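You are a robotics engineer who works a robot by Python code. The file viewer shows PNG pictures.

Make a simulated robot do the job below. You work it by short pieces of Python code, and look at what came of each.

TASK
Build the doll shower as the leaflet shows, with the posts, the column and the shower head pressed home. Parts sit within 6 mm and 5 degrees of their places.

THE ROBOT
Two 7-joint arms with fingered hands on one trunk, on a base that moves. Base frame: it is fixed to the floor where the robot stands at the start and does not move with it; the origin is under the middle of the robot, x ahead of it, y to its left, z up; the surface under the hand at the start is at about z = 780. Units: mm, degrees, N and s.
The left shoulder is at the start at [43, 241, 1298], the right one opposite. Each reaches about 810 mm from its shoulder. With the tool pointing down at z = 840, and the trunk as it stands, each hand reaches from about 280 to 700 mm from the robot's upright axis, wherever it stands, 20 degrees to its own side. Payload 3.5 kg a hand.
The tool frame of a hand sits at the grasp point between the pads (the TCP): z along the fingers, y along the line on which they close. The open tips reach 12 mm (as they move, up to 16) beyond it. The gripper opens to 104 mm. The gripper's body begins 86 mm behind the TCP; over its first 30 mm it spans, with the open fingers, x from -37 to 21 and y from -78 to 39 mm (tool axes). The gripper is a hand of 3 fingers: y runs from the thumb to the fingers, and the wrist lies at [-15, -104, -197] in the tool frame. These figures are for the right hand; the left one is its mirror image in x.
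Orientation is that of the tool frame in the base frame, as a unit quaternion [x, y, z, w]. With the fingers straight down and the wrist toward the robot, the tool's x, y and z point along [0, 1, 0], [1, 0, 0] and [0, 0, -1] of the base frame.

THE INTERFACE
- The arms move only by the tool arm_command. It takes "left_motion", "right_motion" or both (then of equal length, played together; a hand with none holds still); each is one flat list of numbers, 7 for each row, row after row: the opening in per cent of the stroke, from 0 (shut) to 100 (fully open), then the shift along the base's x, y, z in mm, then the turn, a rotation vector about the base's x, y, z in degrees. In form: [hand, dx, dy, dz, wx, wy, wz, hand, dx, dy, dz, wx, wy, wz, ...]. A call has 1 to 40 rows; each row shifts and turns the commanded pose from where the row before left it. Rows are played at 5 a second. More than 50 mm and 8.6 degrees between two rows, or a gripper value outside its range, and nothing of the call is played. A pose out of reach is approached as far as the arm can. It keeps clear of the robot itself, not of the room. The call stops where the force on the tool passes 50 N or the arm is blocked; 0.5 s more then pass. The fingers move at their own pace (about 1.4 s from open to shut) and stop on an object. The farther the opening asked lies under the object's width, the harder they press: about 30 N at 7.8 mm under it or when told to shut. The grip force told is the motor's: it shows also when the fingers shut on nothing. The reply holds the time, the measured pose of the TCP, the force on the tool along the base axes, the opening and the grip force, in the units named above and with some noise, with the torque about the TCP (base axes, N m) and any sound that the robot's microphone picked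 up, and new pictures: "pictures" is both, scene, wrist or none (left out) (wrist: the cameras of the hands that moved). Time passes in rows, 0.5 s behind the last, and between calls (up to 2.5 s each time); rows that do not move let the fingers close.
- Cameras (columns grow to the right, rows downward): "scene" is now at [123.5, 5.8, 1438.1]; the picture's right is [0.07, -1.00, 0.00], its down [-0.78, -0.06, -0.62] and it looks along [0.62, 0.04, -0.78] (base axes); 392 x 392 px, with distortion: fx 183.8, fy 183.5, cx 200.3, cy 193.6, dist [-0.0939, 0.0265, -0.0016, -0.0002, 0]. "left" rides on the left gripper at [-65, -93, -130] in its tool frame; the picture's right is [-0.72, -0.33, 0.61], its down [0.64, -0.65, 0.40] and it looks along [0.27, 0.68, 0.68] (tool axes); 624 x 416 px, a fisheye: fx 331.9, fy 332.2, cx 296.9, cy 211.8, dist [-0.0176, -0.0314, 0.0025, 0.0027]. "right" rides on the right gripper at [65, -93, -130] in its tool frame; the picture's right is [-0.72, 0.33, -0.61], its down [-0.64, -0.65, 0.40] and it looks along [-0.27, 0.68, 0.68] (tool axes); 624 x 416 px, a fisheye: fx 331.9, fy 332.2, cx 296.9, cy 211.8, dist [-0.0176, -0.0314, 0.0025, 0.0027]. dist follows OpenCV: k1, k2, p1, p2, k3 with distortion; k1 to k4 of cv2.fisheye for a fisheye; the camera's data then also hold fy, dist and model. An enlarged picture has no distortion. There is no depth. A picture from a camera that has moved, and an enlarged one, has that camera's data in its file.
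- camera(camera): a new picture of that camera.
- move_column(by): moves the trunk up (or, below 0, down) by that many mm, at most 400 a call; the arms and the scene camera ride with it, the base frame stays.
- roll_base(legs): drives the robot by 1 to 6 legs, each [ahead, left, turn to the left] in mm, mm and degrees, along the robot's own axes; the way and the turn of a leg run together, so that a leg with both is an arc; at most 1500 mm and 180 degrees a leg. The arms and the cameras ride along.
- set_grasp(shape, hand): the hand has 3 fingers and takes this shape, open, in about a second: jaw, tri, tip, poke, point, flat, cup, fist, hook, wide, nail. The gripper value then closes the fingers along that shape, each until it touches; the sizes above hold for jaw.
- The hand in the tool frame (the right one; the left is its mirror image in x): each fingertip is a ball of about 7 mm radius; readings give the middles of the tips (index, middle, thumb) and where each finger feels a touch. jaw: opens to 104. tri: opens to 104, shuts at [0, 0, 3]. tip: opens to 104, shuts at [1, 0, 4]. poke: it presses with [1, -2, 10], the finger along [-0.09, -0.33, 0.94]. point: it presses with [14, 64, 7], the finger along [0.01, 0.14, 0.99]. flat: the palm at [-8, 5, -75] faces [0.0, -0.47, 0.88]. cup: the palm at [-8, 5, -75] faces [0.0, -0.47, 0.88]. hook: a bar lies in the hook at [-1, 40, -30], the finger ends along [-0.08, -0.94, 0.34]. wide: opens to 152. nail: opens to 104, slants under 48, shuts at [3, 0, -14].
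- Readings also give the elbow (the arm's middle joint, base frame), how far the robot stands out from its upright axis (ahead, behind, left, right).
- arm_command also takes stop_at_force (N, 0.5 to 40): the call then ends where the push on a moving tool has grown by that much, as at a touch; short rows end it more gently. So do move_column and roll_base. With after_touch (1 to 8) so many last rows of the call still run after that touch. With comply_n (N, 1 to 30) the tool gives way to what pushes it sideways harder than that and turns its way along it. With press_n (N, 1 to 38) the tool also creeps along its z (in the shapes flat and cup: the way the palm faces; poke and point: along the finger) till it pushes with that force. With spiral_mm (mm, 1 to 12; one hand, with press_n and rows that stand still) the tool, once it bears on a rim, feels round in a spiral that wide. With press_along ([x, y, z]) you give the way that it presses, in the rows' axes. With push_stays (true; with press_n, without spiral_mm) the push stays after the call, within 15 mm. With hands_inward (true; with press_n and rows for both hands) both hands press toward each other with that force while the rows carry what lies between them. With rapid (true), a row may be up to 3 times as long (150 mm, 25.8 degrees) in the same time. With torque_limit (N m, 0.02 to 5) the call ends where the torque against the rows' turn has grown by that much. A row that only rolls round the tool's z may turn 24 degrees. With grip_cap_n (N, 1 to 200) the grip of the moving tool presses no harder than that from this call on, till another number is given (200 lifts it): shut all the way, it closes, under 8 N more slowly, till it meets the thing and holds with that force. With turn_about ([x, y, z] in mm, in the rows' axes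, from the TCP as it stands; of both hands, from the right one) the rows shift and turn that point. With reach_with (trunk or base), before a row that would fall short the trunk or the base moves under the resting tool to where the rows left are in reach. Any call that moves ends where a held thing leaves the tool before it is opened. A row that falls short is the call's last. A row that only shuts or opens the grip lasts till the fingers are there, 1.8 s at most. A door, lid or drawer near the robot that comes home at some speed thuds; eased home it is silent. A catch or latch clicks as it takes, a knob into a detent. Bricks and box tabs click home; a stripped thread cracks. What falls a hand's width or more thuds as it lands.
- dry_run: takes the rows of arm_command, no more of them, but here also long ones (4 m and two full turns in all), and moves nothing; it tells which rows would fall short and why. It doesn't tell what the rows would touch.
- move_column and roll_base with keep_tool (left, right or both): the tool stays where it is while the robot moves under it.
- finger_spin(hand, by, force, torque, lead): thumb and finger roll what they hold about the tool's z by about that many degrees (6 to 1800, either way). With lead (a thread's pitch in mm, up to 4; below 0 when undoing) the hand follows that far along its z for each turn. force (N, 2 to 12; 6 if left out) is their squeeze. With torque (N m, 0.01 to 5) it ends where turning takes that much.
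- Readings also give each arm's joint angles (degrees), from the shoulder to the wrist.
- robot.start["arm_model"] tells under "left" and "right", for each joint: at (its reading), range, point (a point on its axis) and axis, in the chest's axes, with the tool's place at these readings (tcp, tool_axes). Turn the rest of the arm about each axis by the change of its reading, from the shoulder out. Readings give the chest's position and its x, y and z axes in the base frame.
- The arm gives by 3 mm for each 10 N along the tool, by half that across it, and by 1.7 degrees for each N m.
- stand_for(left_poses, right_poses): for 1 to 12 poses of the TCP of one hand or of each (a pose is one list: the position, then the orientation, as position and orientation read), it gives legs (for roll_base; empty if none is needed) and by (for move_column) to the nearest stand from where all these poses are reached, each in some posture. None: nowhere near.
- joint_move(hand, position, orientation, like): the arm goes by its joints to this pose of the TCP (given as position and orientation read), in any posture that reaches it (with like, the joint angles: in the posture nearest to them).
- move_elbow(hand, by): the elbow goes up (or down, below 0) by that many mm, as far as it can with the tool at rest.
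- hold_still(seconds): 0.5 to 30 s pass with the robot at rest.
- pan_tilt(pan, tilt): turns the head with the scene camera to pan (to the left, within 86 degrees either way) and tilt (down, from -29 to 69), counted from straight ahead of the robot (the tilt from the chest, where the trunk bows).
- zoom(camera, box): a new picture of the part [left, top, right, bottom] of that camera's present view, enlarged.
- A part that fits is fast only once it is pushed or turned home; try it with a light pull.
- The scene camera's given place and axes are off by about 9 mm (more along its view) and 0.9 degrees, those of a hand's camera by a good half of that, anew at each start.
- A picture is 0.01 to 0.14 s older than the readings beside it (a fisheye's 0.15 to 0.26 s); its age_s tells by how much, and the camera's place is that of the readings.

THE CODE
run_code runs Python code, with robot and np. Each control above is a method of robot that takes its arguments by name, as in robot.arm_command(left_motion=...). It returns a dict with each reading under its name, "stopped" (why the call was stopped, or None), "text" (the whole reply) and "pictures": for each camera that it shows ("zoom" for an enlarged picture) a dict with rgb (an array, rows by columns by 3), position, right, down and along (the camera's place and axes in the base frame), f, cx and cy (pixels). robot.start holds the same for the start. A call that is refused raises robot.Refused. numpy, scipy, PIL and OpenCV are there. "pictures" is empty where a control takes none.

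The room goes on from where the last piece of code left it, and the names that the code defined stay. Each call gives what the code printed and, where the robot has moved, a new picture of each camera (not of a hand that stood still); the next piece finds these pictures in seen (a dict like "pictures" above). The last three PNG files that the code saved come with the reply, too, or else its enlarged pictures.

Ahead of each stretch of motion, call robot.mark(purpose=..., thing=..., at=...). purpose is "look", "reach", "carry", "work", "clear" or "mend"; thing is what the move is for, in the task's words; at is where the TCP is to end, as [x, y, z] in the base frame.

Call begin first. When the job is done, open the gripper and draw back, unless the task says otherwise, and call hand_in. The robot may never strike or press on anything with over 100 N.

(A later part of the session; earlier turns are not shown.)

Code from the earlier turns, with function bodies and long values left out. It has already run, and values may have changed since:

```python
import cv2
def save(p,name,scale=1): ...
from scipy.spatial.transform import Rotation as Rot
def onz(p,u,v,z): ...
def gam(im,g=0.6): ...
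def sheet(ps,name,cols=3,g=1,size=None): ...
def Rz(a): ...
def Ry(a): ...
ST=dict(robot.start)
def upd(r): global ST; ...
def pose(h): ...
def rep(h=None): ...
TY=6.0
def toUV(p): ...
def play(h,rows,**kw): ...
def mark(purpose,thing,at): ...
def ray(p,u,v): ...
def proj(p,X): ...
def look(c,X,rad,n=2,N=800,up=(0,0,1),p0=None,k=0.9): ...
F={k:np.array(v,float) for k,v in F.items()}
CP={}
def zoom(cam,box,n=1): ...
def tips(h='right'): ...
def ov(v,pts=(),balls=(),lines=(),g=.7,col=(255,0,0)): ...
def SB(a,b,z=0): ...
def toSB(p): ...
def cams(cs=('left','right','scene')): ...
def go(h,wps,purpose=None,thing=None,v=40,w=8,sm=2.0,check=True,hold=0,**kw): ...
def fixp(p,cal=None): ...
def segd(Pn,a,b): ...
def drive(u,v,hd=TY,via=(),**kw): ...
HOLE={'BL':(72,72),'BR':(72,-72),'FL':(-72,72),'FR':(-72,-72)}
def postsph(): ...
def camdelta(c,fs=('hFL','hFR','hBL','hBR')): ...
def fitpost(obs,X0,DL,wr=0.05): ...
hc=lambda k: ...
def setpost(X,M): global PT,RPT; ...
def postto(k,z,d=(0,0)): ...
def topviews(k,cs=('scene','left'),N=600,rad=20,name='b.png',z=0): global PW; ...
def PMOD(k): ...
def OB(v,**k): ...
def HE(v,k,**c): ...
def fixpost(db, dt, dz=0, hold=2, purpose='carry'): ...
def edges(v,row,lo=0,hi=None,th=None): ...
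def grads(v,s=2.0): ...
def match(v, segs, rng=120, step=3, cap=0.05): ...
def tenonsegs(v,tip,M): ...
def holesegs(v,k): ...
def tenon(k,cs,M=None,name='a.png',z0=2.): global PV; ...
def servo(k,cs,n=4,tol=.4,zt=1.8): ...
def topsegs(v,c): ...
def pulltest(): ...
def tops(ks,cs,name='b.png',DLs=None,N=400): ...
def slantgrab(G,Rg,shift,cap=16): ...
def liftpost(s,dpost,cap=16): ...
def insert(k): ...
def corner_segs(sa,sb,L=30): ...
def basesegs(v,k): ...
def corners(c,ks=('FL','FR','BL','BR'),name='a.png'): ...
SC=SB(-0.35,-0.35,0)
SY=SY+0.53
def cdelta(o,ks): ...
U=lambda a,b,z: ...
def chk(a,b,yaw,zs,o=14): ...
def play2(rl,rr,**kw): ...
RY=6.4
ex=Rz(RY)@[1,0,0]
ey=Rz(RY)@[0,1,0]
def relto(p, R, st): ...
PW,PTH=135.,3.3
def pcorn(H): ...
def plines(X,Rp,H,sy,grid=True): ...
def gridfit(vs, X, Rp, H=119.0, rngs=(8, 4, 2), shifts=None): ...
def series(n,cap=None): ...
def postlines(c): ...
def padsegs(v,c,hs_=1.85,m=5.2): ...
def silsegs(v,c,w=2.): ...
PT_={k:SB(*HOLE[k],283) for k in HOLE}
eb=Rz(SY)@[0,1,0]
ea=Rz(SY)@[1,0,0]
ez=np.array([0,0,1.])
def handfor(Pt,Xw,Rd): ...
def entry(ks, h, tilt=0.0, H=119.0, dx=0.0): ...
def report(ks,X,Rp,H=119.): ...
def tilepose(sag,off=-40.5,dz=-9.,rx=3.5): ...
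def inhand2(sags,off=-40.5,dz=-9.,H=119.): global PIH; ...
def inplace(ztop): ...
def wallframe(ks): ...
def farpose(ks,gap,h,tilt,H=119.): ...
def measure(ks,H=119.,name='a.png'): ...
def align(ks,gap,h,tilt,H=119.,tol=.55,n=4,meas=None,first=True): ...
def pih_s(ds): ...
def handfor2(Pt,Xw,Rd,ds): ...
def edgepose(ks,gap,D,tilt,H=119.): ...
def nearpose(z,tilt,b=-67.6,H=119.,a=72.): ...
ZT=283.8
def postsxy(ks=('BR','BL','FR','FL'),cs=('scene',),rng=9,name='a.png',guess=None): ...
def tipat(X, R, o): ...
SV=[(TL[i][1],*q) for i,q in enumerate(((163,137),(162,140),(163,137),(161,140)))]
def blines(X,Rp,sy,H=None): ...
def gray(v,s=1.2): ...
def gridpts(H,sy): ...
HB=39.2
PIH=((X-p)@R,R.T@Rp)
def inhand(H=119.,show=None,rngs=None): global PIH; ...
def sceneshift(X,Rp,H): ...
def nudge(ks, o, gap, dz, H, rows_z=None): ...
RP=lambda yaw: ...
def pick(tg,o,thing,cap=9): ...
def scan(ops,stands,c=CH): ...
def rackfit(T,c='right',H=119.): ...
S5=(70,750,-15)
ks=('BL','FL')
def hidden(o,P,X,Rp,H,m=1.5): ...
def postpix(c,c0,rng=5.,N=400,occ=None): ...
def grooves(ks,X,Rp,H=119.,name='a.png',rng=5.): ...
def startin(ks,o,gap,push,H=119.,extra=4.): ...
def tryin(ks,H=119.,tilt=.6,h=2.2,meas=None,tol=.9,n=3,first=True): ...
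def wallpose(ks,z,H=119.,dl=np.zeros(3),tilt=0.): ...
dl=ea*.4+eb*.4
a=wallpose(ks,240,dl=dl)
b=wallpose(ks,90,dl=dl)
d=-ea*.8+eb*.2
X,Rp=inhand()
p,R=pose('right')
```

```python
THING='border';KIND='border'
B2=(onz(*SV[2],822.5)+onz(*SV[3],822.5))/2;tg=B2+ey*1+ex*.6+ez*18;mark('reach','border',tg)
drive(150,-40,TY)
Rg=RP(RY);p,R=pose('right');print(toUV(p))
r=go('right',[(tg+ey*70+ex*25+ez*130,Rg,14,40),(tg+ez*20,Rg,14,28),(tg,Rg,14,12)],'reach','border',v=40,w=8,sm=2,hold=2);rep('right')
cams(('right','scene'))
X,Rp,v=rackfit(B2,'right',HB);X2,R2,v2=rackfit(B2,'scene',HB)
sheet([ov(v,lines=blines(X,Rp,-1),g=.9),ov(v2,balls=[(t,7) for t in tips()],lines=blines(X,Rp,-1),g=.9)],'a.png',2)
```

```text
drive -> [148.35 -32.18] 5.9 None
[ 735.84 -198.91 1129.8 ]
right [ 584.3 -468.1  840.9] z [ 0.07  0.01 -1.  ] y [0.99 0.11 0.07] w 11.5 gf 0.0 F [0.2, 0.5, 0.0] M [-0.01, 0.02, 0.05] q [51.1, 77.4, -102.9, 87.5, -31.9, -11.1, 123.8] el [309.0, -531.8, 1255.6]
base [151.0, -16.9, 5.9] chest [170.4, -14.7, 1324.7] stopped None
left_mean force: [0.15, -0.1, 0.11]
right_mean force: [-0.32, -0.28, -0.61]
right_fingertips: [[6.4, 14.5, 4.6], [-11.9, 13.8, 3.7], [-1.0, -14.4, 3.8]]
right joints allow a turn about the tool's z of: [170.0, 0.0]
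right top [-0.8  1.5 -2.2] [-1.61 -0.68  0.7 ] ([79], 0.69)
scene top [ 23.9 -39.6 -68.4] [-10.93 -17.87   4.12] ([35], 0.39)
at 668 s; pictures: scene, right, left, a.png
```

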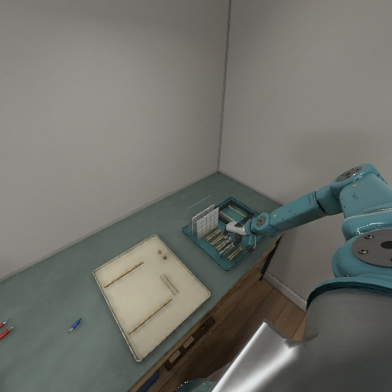

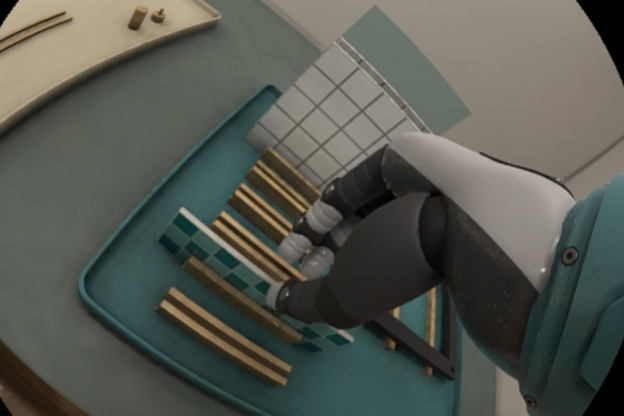

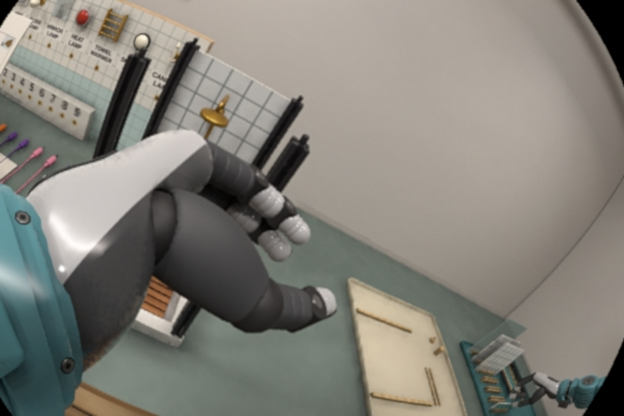

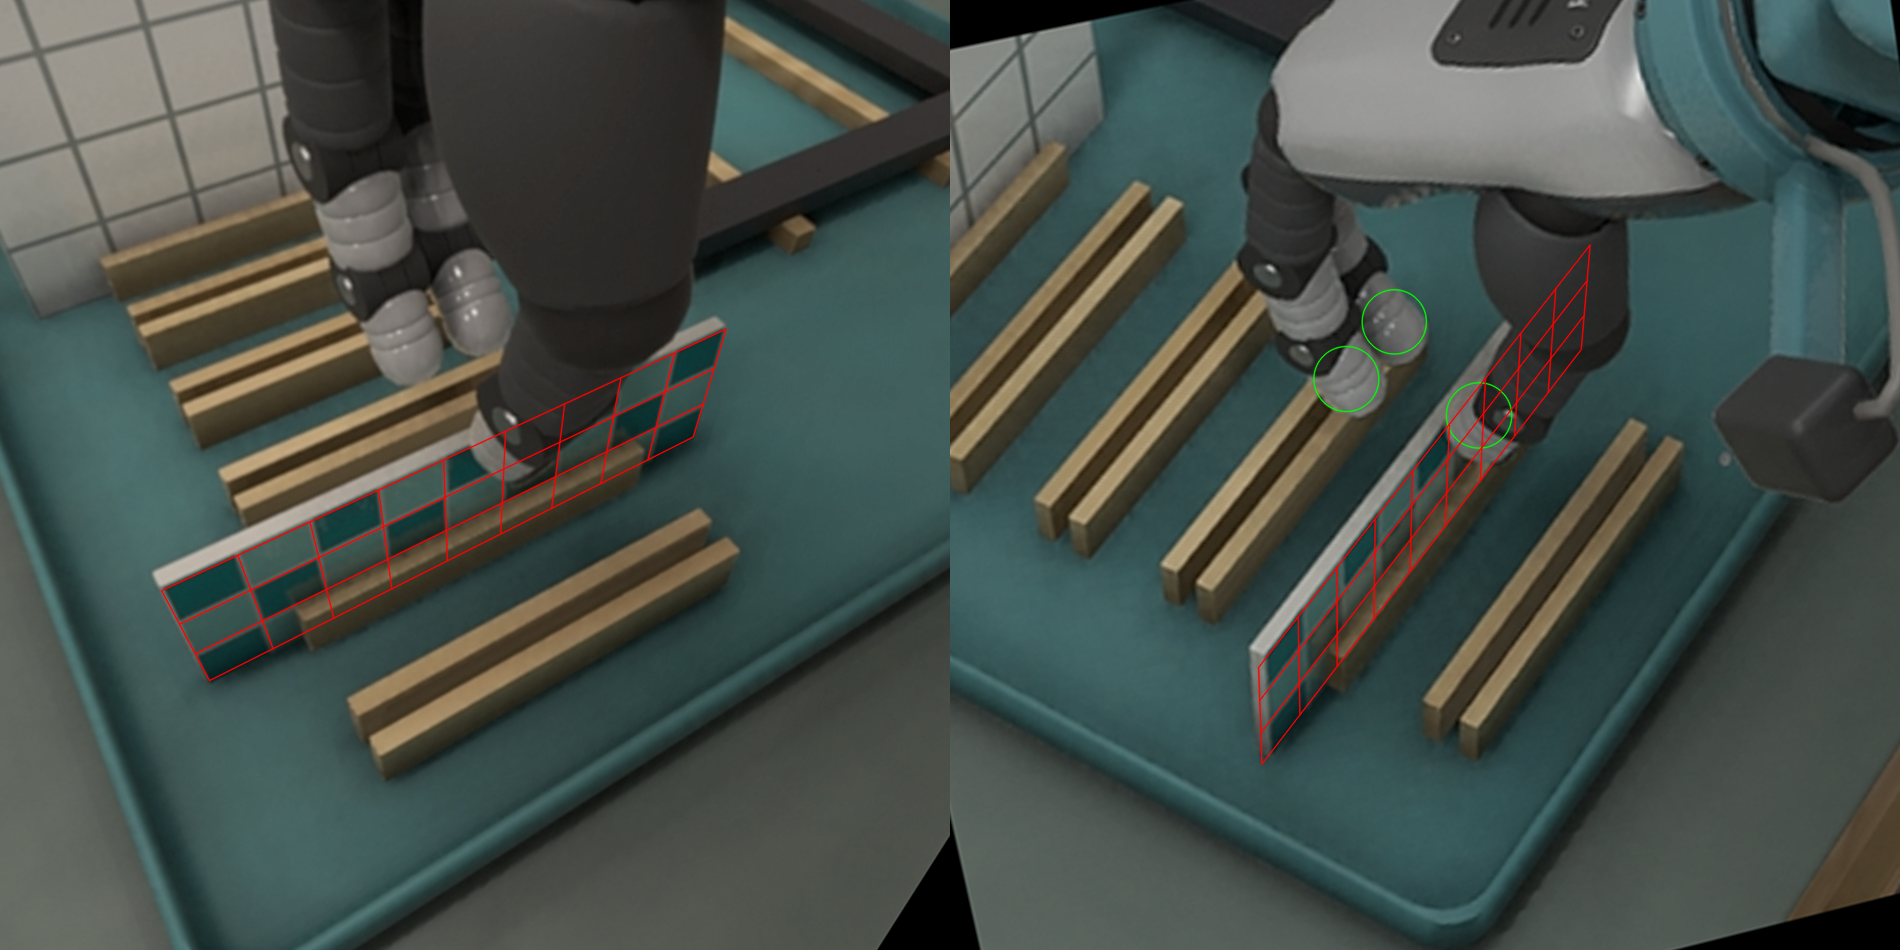

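```python
pick(B2+ey*1.2+ex*.3-ez*6.3,14,'border')
p,R=pose('right');pb,Rb=SB(0,72,340),RP(SY-90);pc,Rc=relto(pb,Rb,S5);print(toUV(pc))
wps=[(p+[0,0,20],R,0,10),(p+[0,0,150]+ey*60,R,0,30),(pc,Rc,0,35)]
r=go('right',wps,'carry','border',v=35,w=8,sm=2);rep('right')
if r['stopped'] or np.linalg.norm(pose('right')[0]-pc)>6: raise RuntimeError('short')
mark('carry','border',pb);drive(S5[0],S5[1],TY+S5[2]);upd(robot.hold_still(seconds=.5));print(toSB(pose('right')[0]))
cams(('right','scene'))
def inhandB(off=-1.,dz=-6.):
    global PIH
    p,R=pose('right');best=None;v=look('right',p+R@[off,0,10],90,N=1000,p0=CP['right'])
    for s in (-2,0,2):
        for yz in (-2.5,0,2.5):
            P0=tilepose(s,off,dz);X,Rp=gridfit([v],p+R@P0[0],R@P0[1]@Rz(yz),HB,(5,3,2));sc=sum(gridfit.info[0])/(1+gridfit.info[1])
            if np.linalg.norm((X-p)@R-P0[0])<6 and (best is None or sc>best[0]): best=(sc,X,Rp,gridfit.info)
    _,X,Rp,inf=best;PIH=((X-p)@R,R.T@Rp);print('in hand',np.round(PIH[0],1),np.round(np.degrees(Rot.from_matrix(PIH[1]).as_rotvec()),2),inf);return X,Rp
X,Rp=inhandB()
sheet([ov(look(c,SB(0,72,310),95,N=900,p0=CP[c]),lines=blines(X,Rp,-1),g=.8) for c in ('right','scene')],'b.png',2)
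PT_['BL']=SB(73,71.8,284);PT_['FL']=SB(-73.4,71,284);G=grooves(ks,X,Rp,HB,rng=4);o=report(ks,X,Rp,HB)
```

```text
right [ 581.8 -465.6  816.5] z [ 0.07  0.01 -1.  ] y [0.99 0.11 0.07] w 0.0 gf 9.0 F [0.4, 0.4, 0.3] M [-0.02, -0.02, 0.07] q [42.3, 74.0, -95.3, 82.7, -40.9, -10.8, 131.5] el [312.1, -525.3, 1235.8]
base [151.0, -16.9, 5.9] chest [170.3, -14.7, 1324.7] stopped None
left_mean force: [-0.05, -0.2, -0.06]
right_mean force: [0.07, -0.33, 0.29]
right_fingertips: [[5.9, 7.9, 4.1], [-10.6, 7.4, 4.4], [0.5, -6.6, 2.9]]
right_touch: [[5.9, 4.1, 4.4], [-10.6, 3.3, 3.6], [0.7, -1.1, 2.9]]
right joints allow a turn about the tool's z of: [180.0, 0.0]
[ 736.6  -195.96 1143.45]
right [ 752.8 -118.3 1143.5] z [ 0.03 -0.07 -1.  ] y [ 0.35 -0.93  0.08] w 0.0 gf 8.7 F [-0.1, -0.6, -0.5] M [0.03, 0.0, 0.0] q [98.1, 5.6, -99.5, 55.5, 64.1, -108.5, 119.9] el [516.4, -224.7, 1348.2]
base [151.0, -16.9, 5.9] chest [169.5, -15.0, 1326.9] stopped None
right_fingertips: [[5.4, 6.6, 2.7], [-11.2, 7.9, 4.3], [-0.4, -6.9, 2.3]]
right_touch: [[6.5, 2.2, 2.8], [-11.2, 1.3, 4.2], [-0.1, -1.0, 2.9]]
right joints allow a turn about the tool's z of: [20.0, -170.0]
drive -> [ 72.19 751.87] -9.3 None
[ -0.99  72.69 340.35]
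in hand [-2.   0.5 -6. ] [ 1.29 -0.28  4.71] ([97], 0.61)
BL top [ 73.2   72.57 284.3 ] scene frame [ 72.6   71.24 284.28] miss 0.19 score 0.84 0.78
FL top [-75.    70.12 281.17] scene frame [-72.99  69.43 283.54] miss 0.57 score 0.66 0.61
span 148.21
corners (gap to groove bottom, across, height) [[5.48, 7.64, 23.01], [1.02, -5.97, 26.01]] lean [-3.3 -0.1  5.8]
at 680 s; pictures: scene, right, left, b.png, a.png
```

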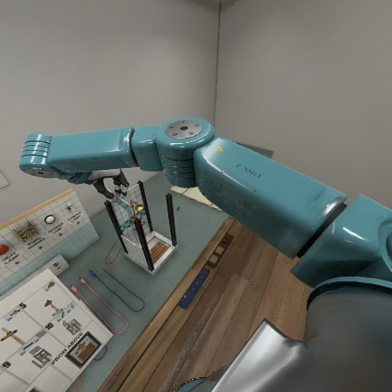

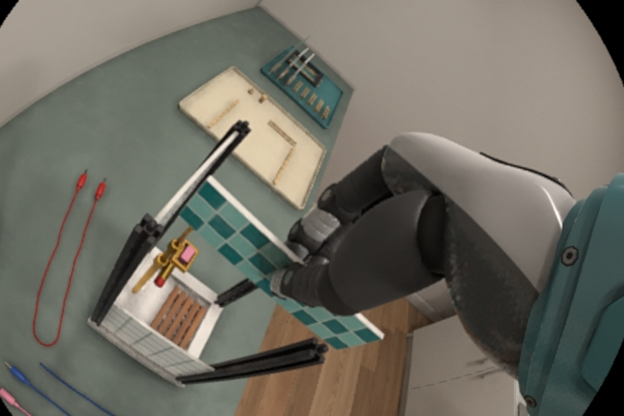

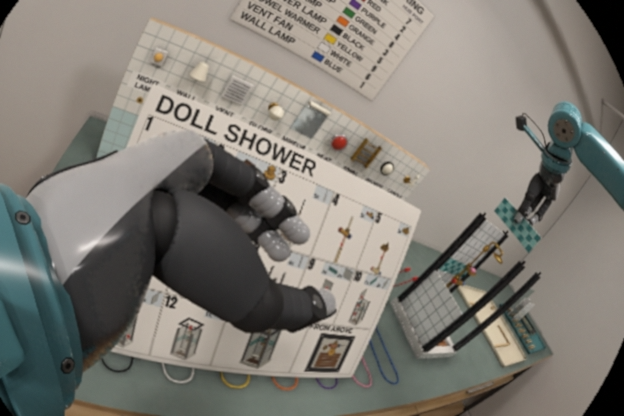

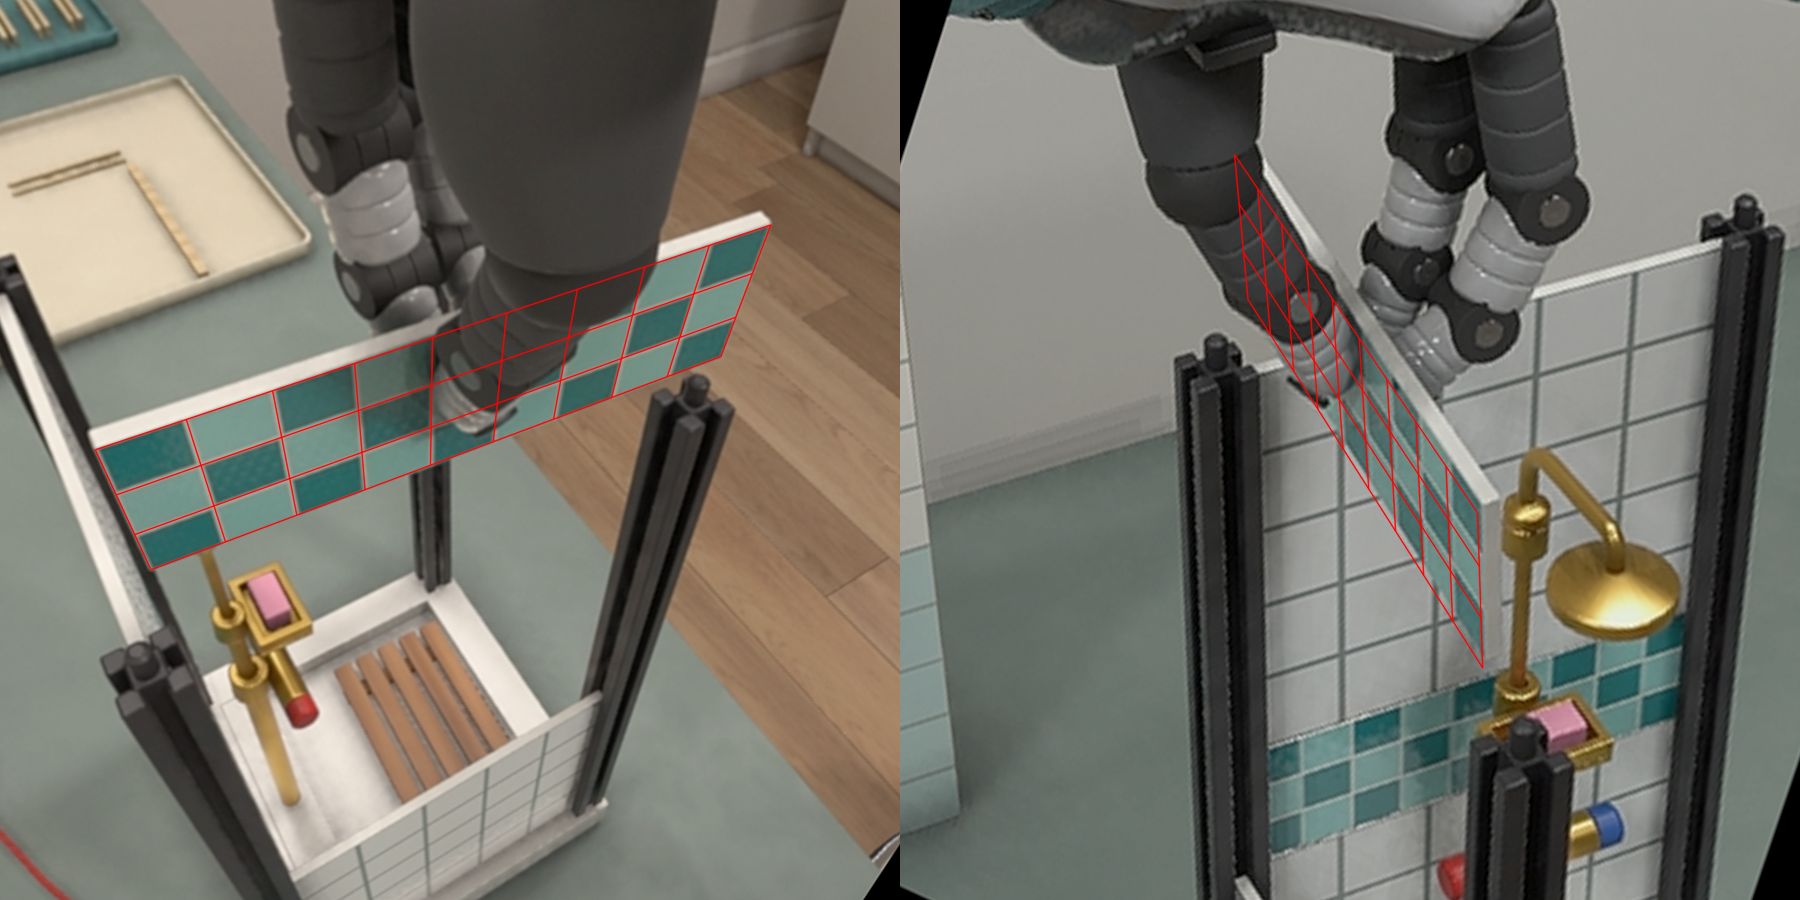

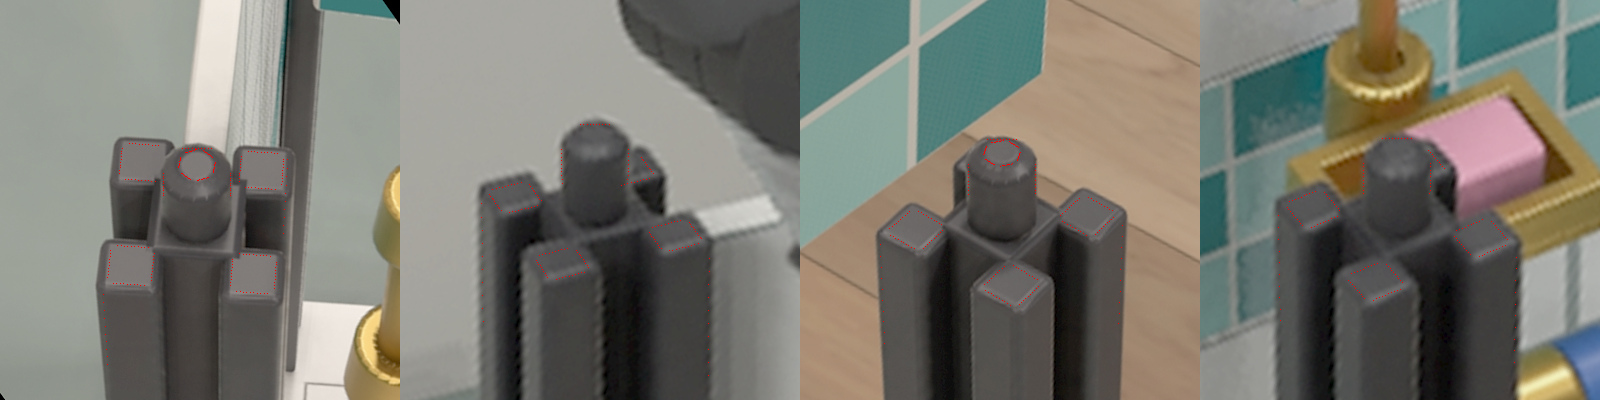

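```python
def sceneshift(X,Rp,H,c2='scene'):
    v=look(c2,X+Rp@[0,0,H/2],100 if H>60 else 85,N=900,p0=CP[c2]);best=None;o=fixp(v)['position'];d0=SHIFT.get(c2,np.zeros(3))
    for dx,dy in ([(0,0)] if c2=='scene' else [(0,0),(3,0),(-3,0),(0,3),(0,-3)]):
        Xs,Rs=gridfit([v],X-d0+v['right']*dx+v['down']*dy,Rp,H,(6,3,2) if H>60 else (4,3,2));sc=sum(gridfit.info[0])/(1+gridfit.info[1])
        if np.degrees(Rot.from_matrix(Rs@Rp.T).magnitude())<8 and (best is None or sc>best[0]): best=(sc,Xs,Rs,gridfit.info)
    _,Xs,Rs,inf=best;out=[];sceneshift.v=(v,Xs,Rs,inf)
    for sx in (1,-1):
        P=np.array([sx*PW/2,0,H]);a=Xs+Rs@P;b=X+Rp@P;d=(a-o)/np.linalg.norm(a-o);e=b-a;out.append(e-d*(e@d))
    SHIFT[c2]=np.mean(out,0)*(c2!='scene');return out
SHIFT={};C2='left'
def grooves(ks,X,Rp,H=119.,name='a.png',rng=5.):
    sh=sceneshift(X,Rp,H,C2);ims=[];out=[]
    for k,s in zip(ks,sh):
        v1,q1,s1,i1=postpix('right',PT_[k],rng,occ=(X,Rp,H));P0=onz(v1,*q1,SC[2]+ZT+(s[2] if C2=='scene' else 0))
        v2,q2,s2,i2=postpix(C2,P0-s,2.2 if C2=='scene' else 3.,occ=(X-s,Rp,H))
        (o1,d1),(o2,d2)=ray(v1,*q1),ray(v2,*q2);M1=np.eye(3)-np.outer(d1,d1);M2=np.eye(3)-np.outer(d2,d2)
        P=np.linalg.solve(M1+M2*.5,M1@o1+.5*M2@(o2+s));PT_[k]=P;out.append(P);ims+=[i1,i2]
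        print(k,'top',toSB(P),'shift',np.round(s,1),'miss',round(float(abs((o1-o2-s)@np.cross(d1,d2))/np.linalg.norm(np.cross(d1,d2))),2),'score',round(float(s1),2),round(float(s2),2))
    print('span',round(float(np.linalg.norm((out[0]-out[1])[:2])),2),sceneshift.v[3])
    if name: sheet(ims,name,4)
    return out
def postpix(c,c0,rng=5.,N=400,occ=None):
    v=look(c,c0+[0,0,2],17,N=N,p0=CP[c]);s=v['f']/np.linalg.norm(c0-v['position']);o=np.array(fixp(v)['position'])
    ps=padsegs(v,c0);vis=[];el=np.degrees(np.arcsin((o-c0)[2]/np.linalg.norm(o-c0)))
    for x in ps[:16]:
        m=(x[0]+x[1])/2;d=(o-m)/np.linalg.norm(o-m)
        if segd(m+np.outer(np.linspace(0,14,15),d),c0,c0+ez*7).min()>3.2: vis.append(x)
    if el<15:
        r=v['right']*[1,1,0];r/=np.linalg.norm(r);f=np.cross(ez,r)
        segs=silsegs(v,c0,2.)+[(c0+r*sg*4.5+f*3,c0+r*sg*8+f*3,c0+r*sg*6-ez*4,2.) for sg in (1,-1)]
    else: segs=vis+ps[16:]+silsegs(v,c0,1.) if c=='right' else silsegs(v,c0,2.5)+[(*x[:3],.5) for x in vis]
    if occ is not None: segs=[x for x in segs if not hidden(o,(x[0]+x[1])/2,*occ)] or segs
    t,sc_=match(v,segs,int(rng*s),3,cap=.03);q=proj(v,c0)[0]+t
    im=gam(v['rgb'],.6).copy()
    for x in v['ov'][0]: cv2.circle(im,(int(round(x[0])),int(round(x[1]))),0,(255,0,0),-1)
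    return v,q,sc_,im
def measure(ks,H=119.,name='a.png'):
    cams(('right',C2));X,Rp=inhand(H);grooves(ks,X,Rp,H,name,rng=3.5);return X,Rp,report(ks,X,Rp,H)
PT_['BL']=SB(73,72.3,284);PT_['FL']=SB(-73.4,71,284)
X,Rp,o=measure(ks,HB);v,Xs,Rs,inf=sceneshift.v
print(np.round(np.degrees(Rot.from_matrix(Rp.T@Rs).as_rotvec()),1));save(ov(v,lines=blines(Xs,Rs,-1),g=.8),'b.png')
```

```text
in hand [-2.   0.4 -6.1] [ 1.25 -0.28  4.7 ] ([96], 0.64) t 680.3
BL top [ 73.19  71.14 282.3 ] shift [-0.6 -0.4 -1. ] miss 0.72 score 0.86 0.98
FL top [-73.97  70.79 282.78] shift [-0.8 -0.3 -1. ] miss 0.36 score 0.67 0.9
span 147.16 ([116], 0.48)
corners (gap to groove bottom, across, height) [[5.35, 6.32, 25.06], [-0.08, -5.37, 24.43]] lean [-3.3 -0.1  5. ]
[ 0.6  0.1 -0.7]
at 680 s; pictures: a.png, b.png
```

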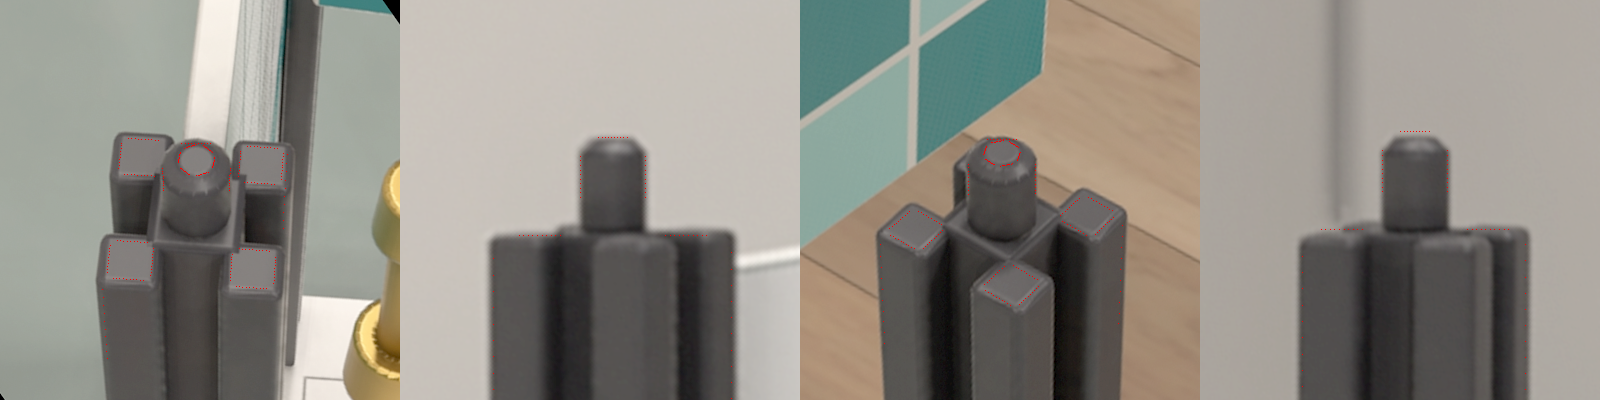

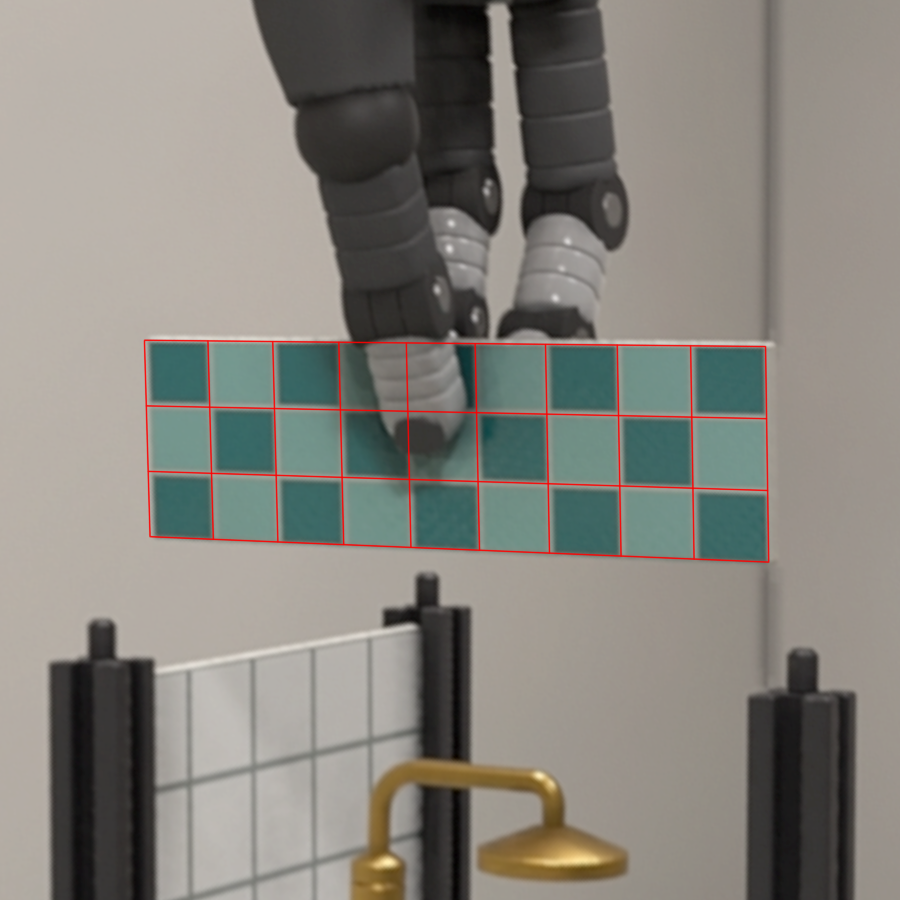

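```python
p1,R1=farpose(ks,2.2,2.2,.6,HB)
go('right',[(p1+ez*9,R1,0,7),(p1,R1,0,4)],'carry','border',v=6,w=2,sm=1.,hold=3)
X,Rp,o=tryin(ks,HB,first=False)
```

```text
in hand [-3.4  1.1 -6.7] [ 1.2  -0.27  4.25] ([98], 0.64) t 682.4
BL top [ 73.04  69.45 282.51] shift [-1.  -0.6 -0.9] miss 0.13 score 0.8 0.98
FL top [-73.97  69.54 282.73] shift [-1.1 -0.4 -0.8] miss 0.28 score 0.45 0.95
span 147.01 ([118], 0.56)
corners (gap to groove bottom, across, height) [[2.77, -0.08, 3.72], [1.85, 0.53, 1.84]] lean [-0.1  0.7 -0.3]
in hand [-1.2  0.2 -8.5] [ 1.16 -0.33  4.15] ([95], 0.61) t 683.5
BL top [ 74.39  69.95 283.21] shift [-0.2 -0.1 -0. ] miss 0.72 score 0.74 0.97
FL top [-72.84  69.92 283.45] shift [-0.2 -0.1  0.2] miss 0.78 score 0.46 0.95
span 147.23 ([118], 0.52)
corners (gap to groove bottom, across, height) [[2.7, -0.39, -0.56], [2.14, 0.34, -2.3]] lean [-0.1  0.6 -0.3]
at 684 s; pictures: scene, right, a.png
```

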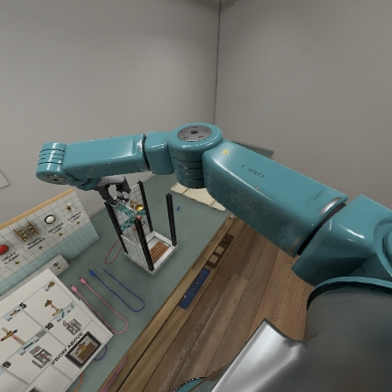

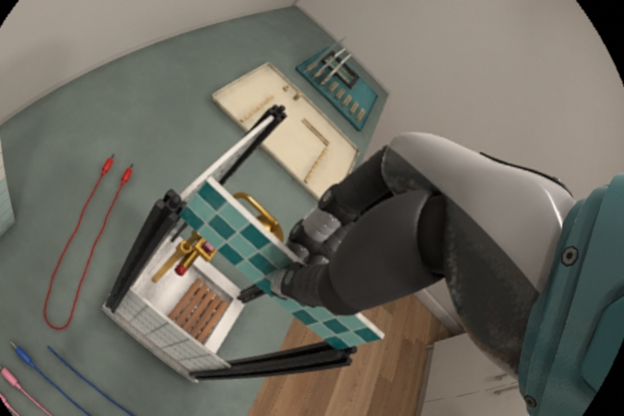

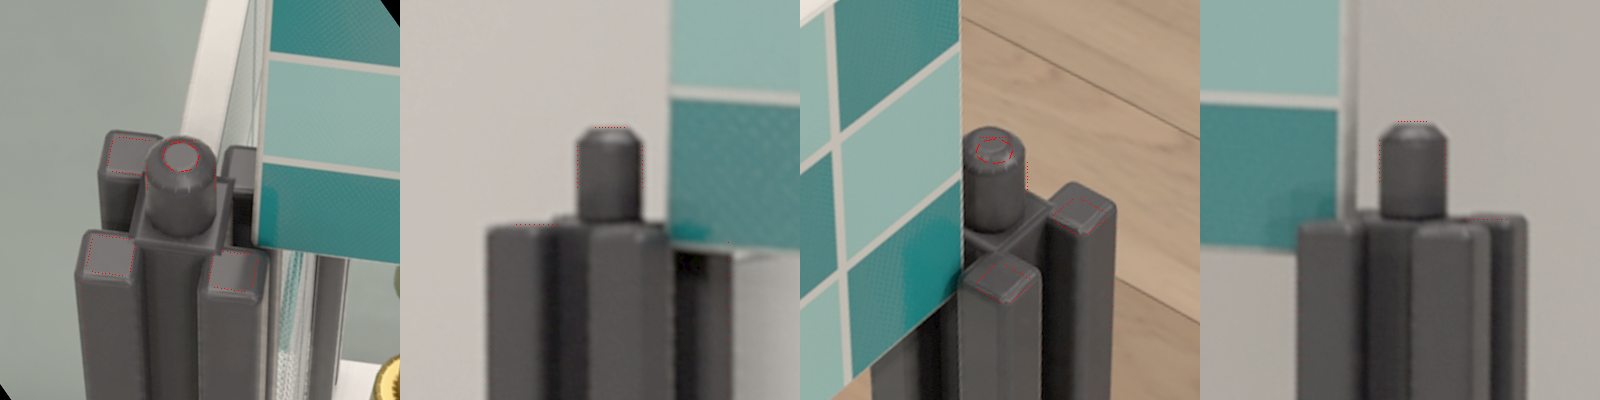

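```python
p,R=pose('right');cs=[toSB(X+Rp@[sx*PW/2,0,HB]) for sx in (1,-1)];c=(cs[0]+cs[1])/2;print(cs)
d=ea*(-c[0]+.4)*.7+eb*1.3+ez*(119-c[2]);print(np.round(d@Rz(SY),1))
r=go('right',[(p-ez*8,R,0,6),(p+d*[1,1,0]+ez*(d[2]+9),R,0,16)],'carry','border',sm=1.)
r=go('right',[(p+d-ez*2.5,R,0,4)],'carry','border',sm=.5,hold=1,stop_at_force=2.);print(toSB(pose('right')[0]))
cams(('right','left'));X,Rp=inhand(HB);cs=[toSB(X+Rp@[sx*PW/2,0,HB]) for sx in (1,-1)];print(cs)
ims=[look('right',SB(0,72,130),90,N=640,p0=CP['right']),look('left',SB(0,72,140),100,N=640,p0=CP['left'])]
if max(cs[0][2],cs[1][2])<124:
    p,R=pose('right');mark('clear','border',p+ez*175);r=play('right',[[10,0,0,0,0,0,0]]*2)
    r=go('right',[(p+ez*20,R,10,9),(p+ez*145,R,11,28),(p+ez*175-eb*8,R,12,22)],'clear','border',v=25,sm=1.5,hold=3)
    cams(('right','scene','left'));PX=postsxy(('BL','FL'),('scene','right'),rng=5);ims.append(look('left',SB(0,72,150),170,N=640,p0=CP['left']))
sheet(ims,'b.png',3,g=.7)
```

```text
[array([ 67.99,  70.34, 282.66]), array([-67.  ,  69.57, 281.15])]
[  -0.1    1.3 -162.9]
STOPPED: stopped in row 4 (right hand): the force on the tool changed by as much as was asked; the commanded pose now lies on the row's line, as far along as the tool got
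[  1.27  72.18 152.55]
in hand [-1.6  1.6 -6.8] [ 1.54 -1.    3.81] ([94], 0.66) t 687.7
[array([ 67.13,  71.59, 120.12]), array([-67.86,  70.03, 120.23])]
BL scene [ 1.01 -0.24] 0.78
BL right [ 0.98 -1.13] 0.82
FL scene [-1.32 -2.98] 0.67
FL right [-1.95 -3.12] 0.5
at 692 s; pictures: scene, right, a.png, b.png
```

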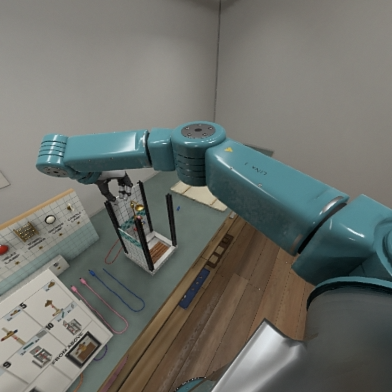

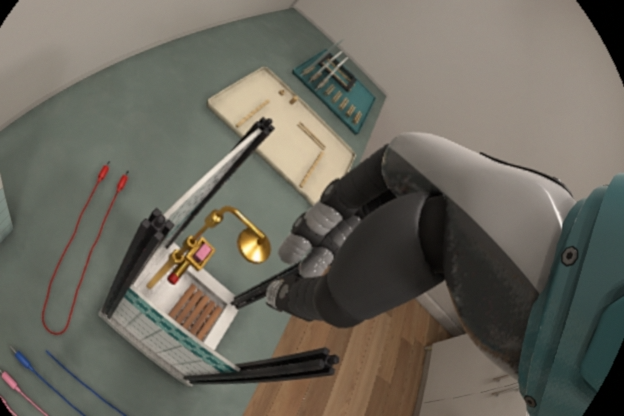

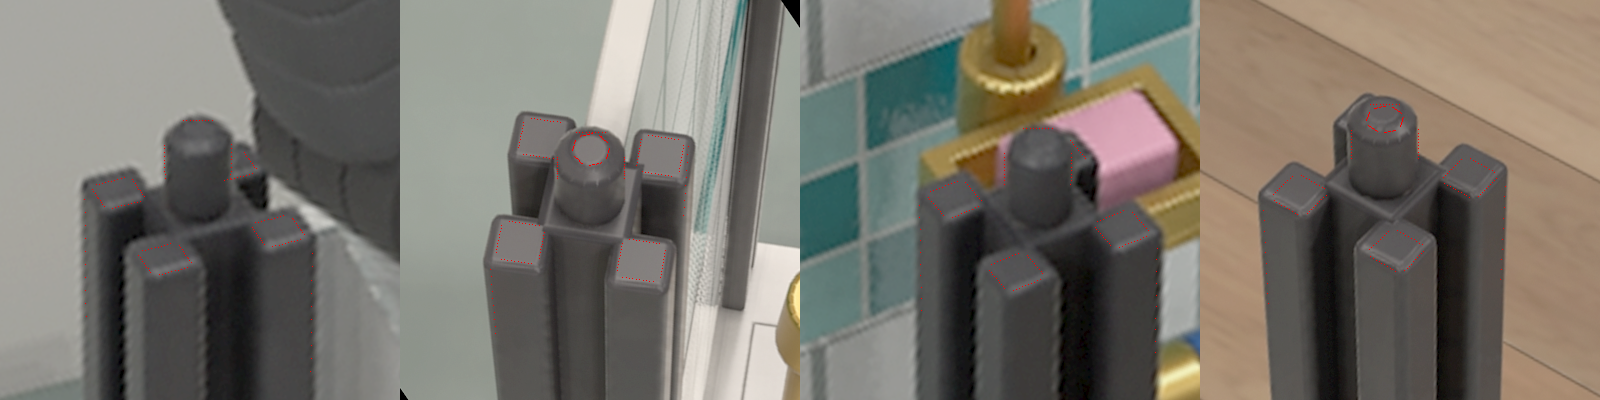

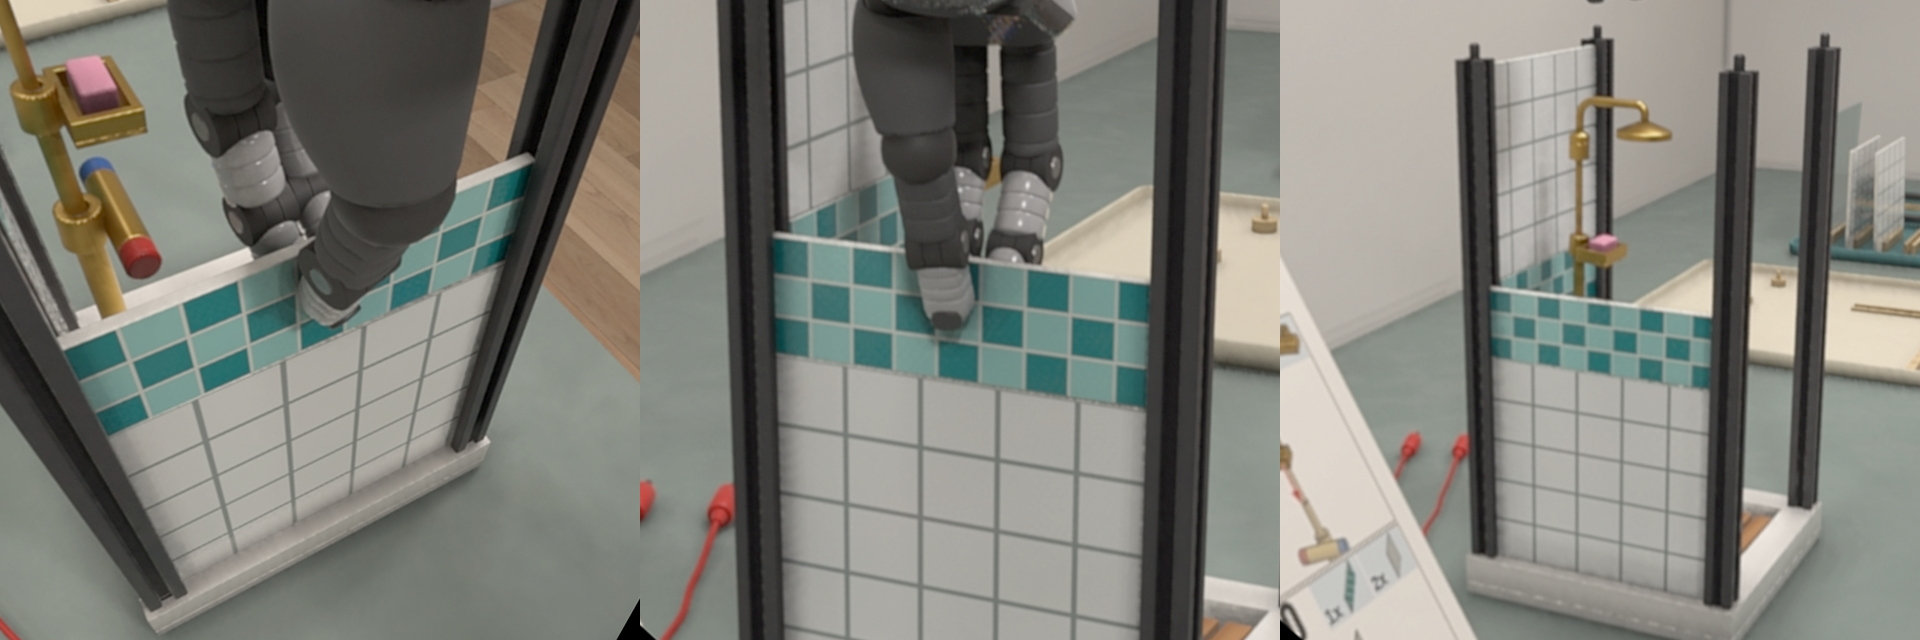

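```python
z=zoom('left',[110,230,410,400],2);save(cv2.resize(gam(z['rgb'],.9),None,fx=2.2,fy=2.2,interpolation=cv2.INTER_CUBIC),'a.png')
cams(('scene',));z=zoom('scene',[0,270,125,392],2);save(cv2.resize(gam(z['rgb'],.9),None,fx=2,fy=2,interpolation=cv2.INTER_CUBIC),'b.png')
```

```text
at 692 s; pictures: a.png, b.png
```

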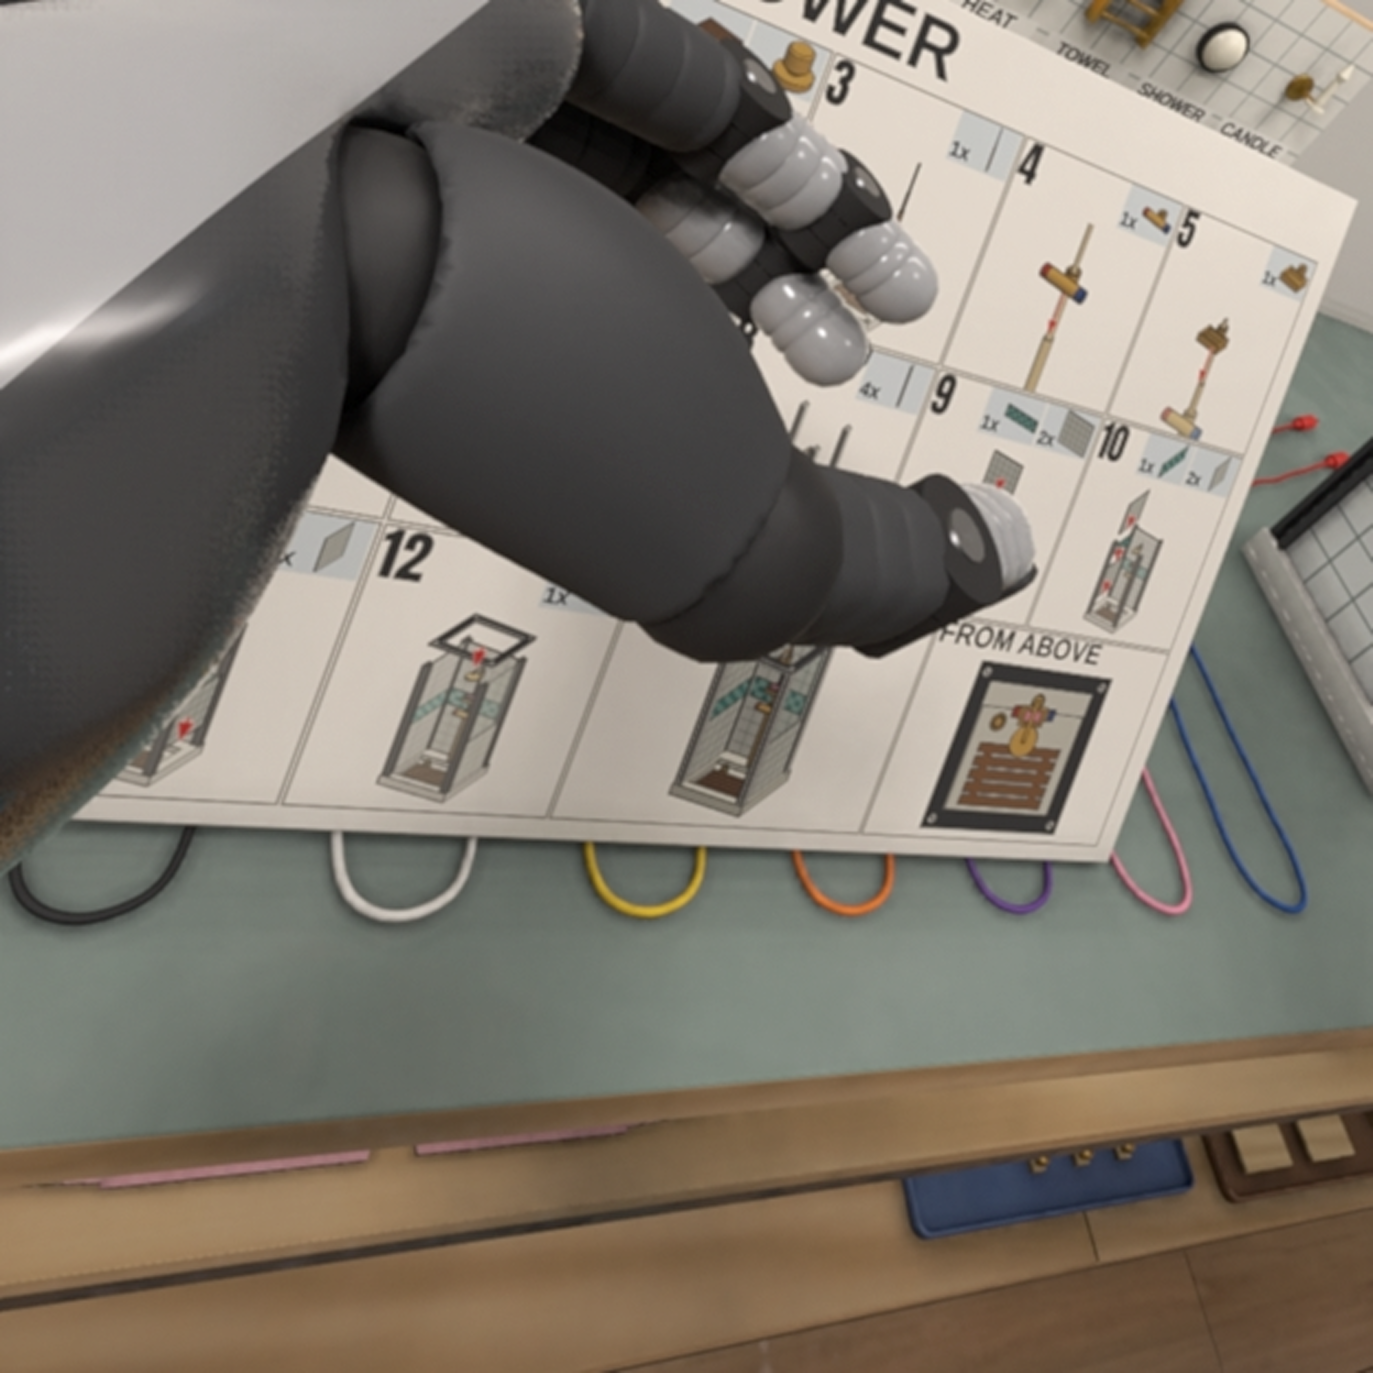

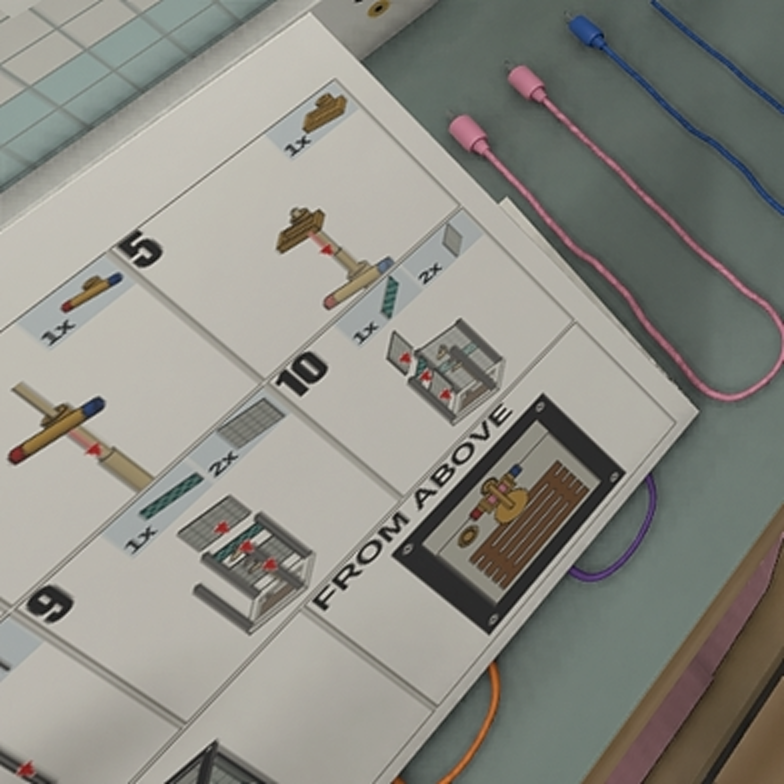

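```python
THING='tile';KIND='tile';C2='scene'
T4=(F['t4L']+F['t4R'])/2;T4[2]=902.9;tg=T4+ey*1.0+ex*.3+ez*17;mark('reach','tile',tg)
drive(158,-10,TY)
Rg=RP(RY);p,R=pose('right');print(toUV(p))
r=go('right',[(tg+ey*60+ez*95-ex*5,Rg,11,40),(tg+ez*20,Rg,11,25),(tg,Rg,11,12)],'reach','tile',v=40,w=8,sm=2,hold=2);rep('right')
cams(('right','scene'))
X,Rp,v=rackfit(T4);X2,R2,v2=rackfit(T4,'scene')
sheet([ov(v,lines=plines(X,Rp,119,-1),g=.9),ov(v2,balls=[(t,7) for t in tips()],lines=plines(X,Rp,119,-1),g=.9)],'a.png',2)
```

```text
drive -> [155.19  -8.27] 6.1 None
[ 750.98 -178.28 1131.  ]
right [ 719.3 -452.7  920.7] z [ 0.08  0.01 -1.  ] y [0.99 0.11 0.08] w 10.4 gf 0.0 F [0.4, -0.2, 0.3] M [0.03, 0.0, 0.01] q [77.5, 67.5, -114.7, 70.3, 95.7, -10.0, 3.5] el [381.3, -483.1, 1278.5]
base [155.4, 7.6, 6.1] chest [175.3, 8.7, 1329.0] stopped None
left_mean force: [0.07, 0.12, -0.07]
right_mean force: [-0.05, -0.33, -0.15]
right_fingertips: [[5.8, 12.7, 3.5], [-11.3, 13.1, 4.3], [-0.3, -14.2, 3.0]]
right joints allow a turn about the tool's z of: [0.0, 0.0]
right top [ 3.4 -0.   0.7] [2.68 0.12 0.07] ([109], 0.05)
scene top [2.8 2.1 1.6] [ 2.77  0.32 -0.03] ([108], 0.04)
at 700 s; pictures: scene, right, left, a.png
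```

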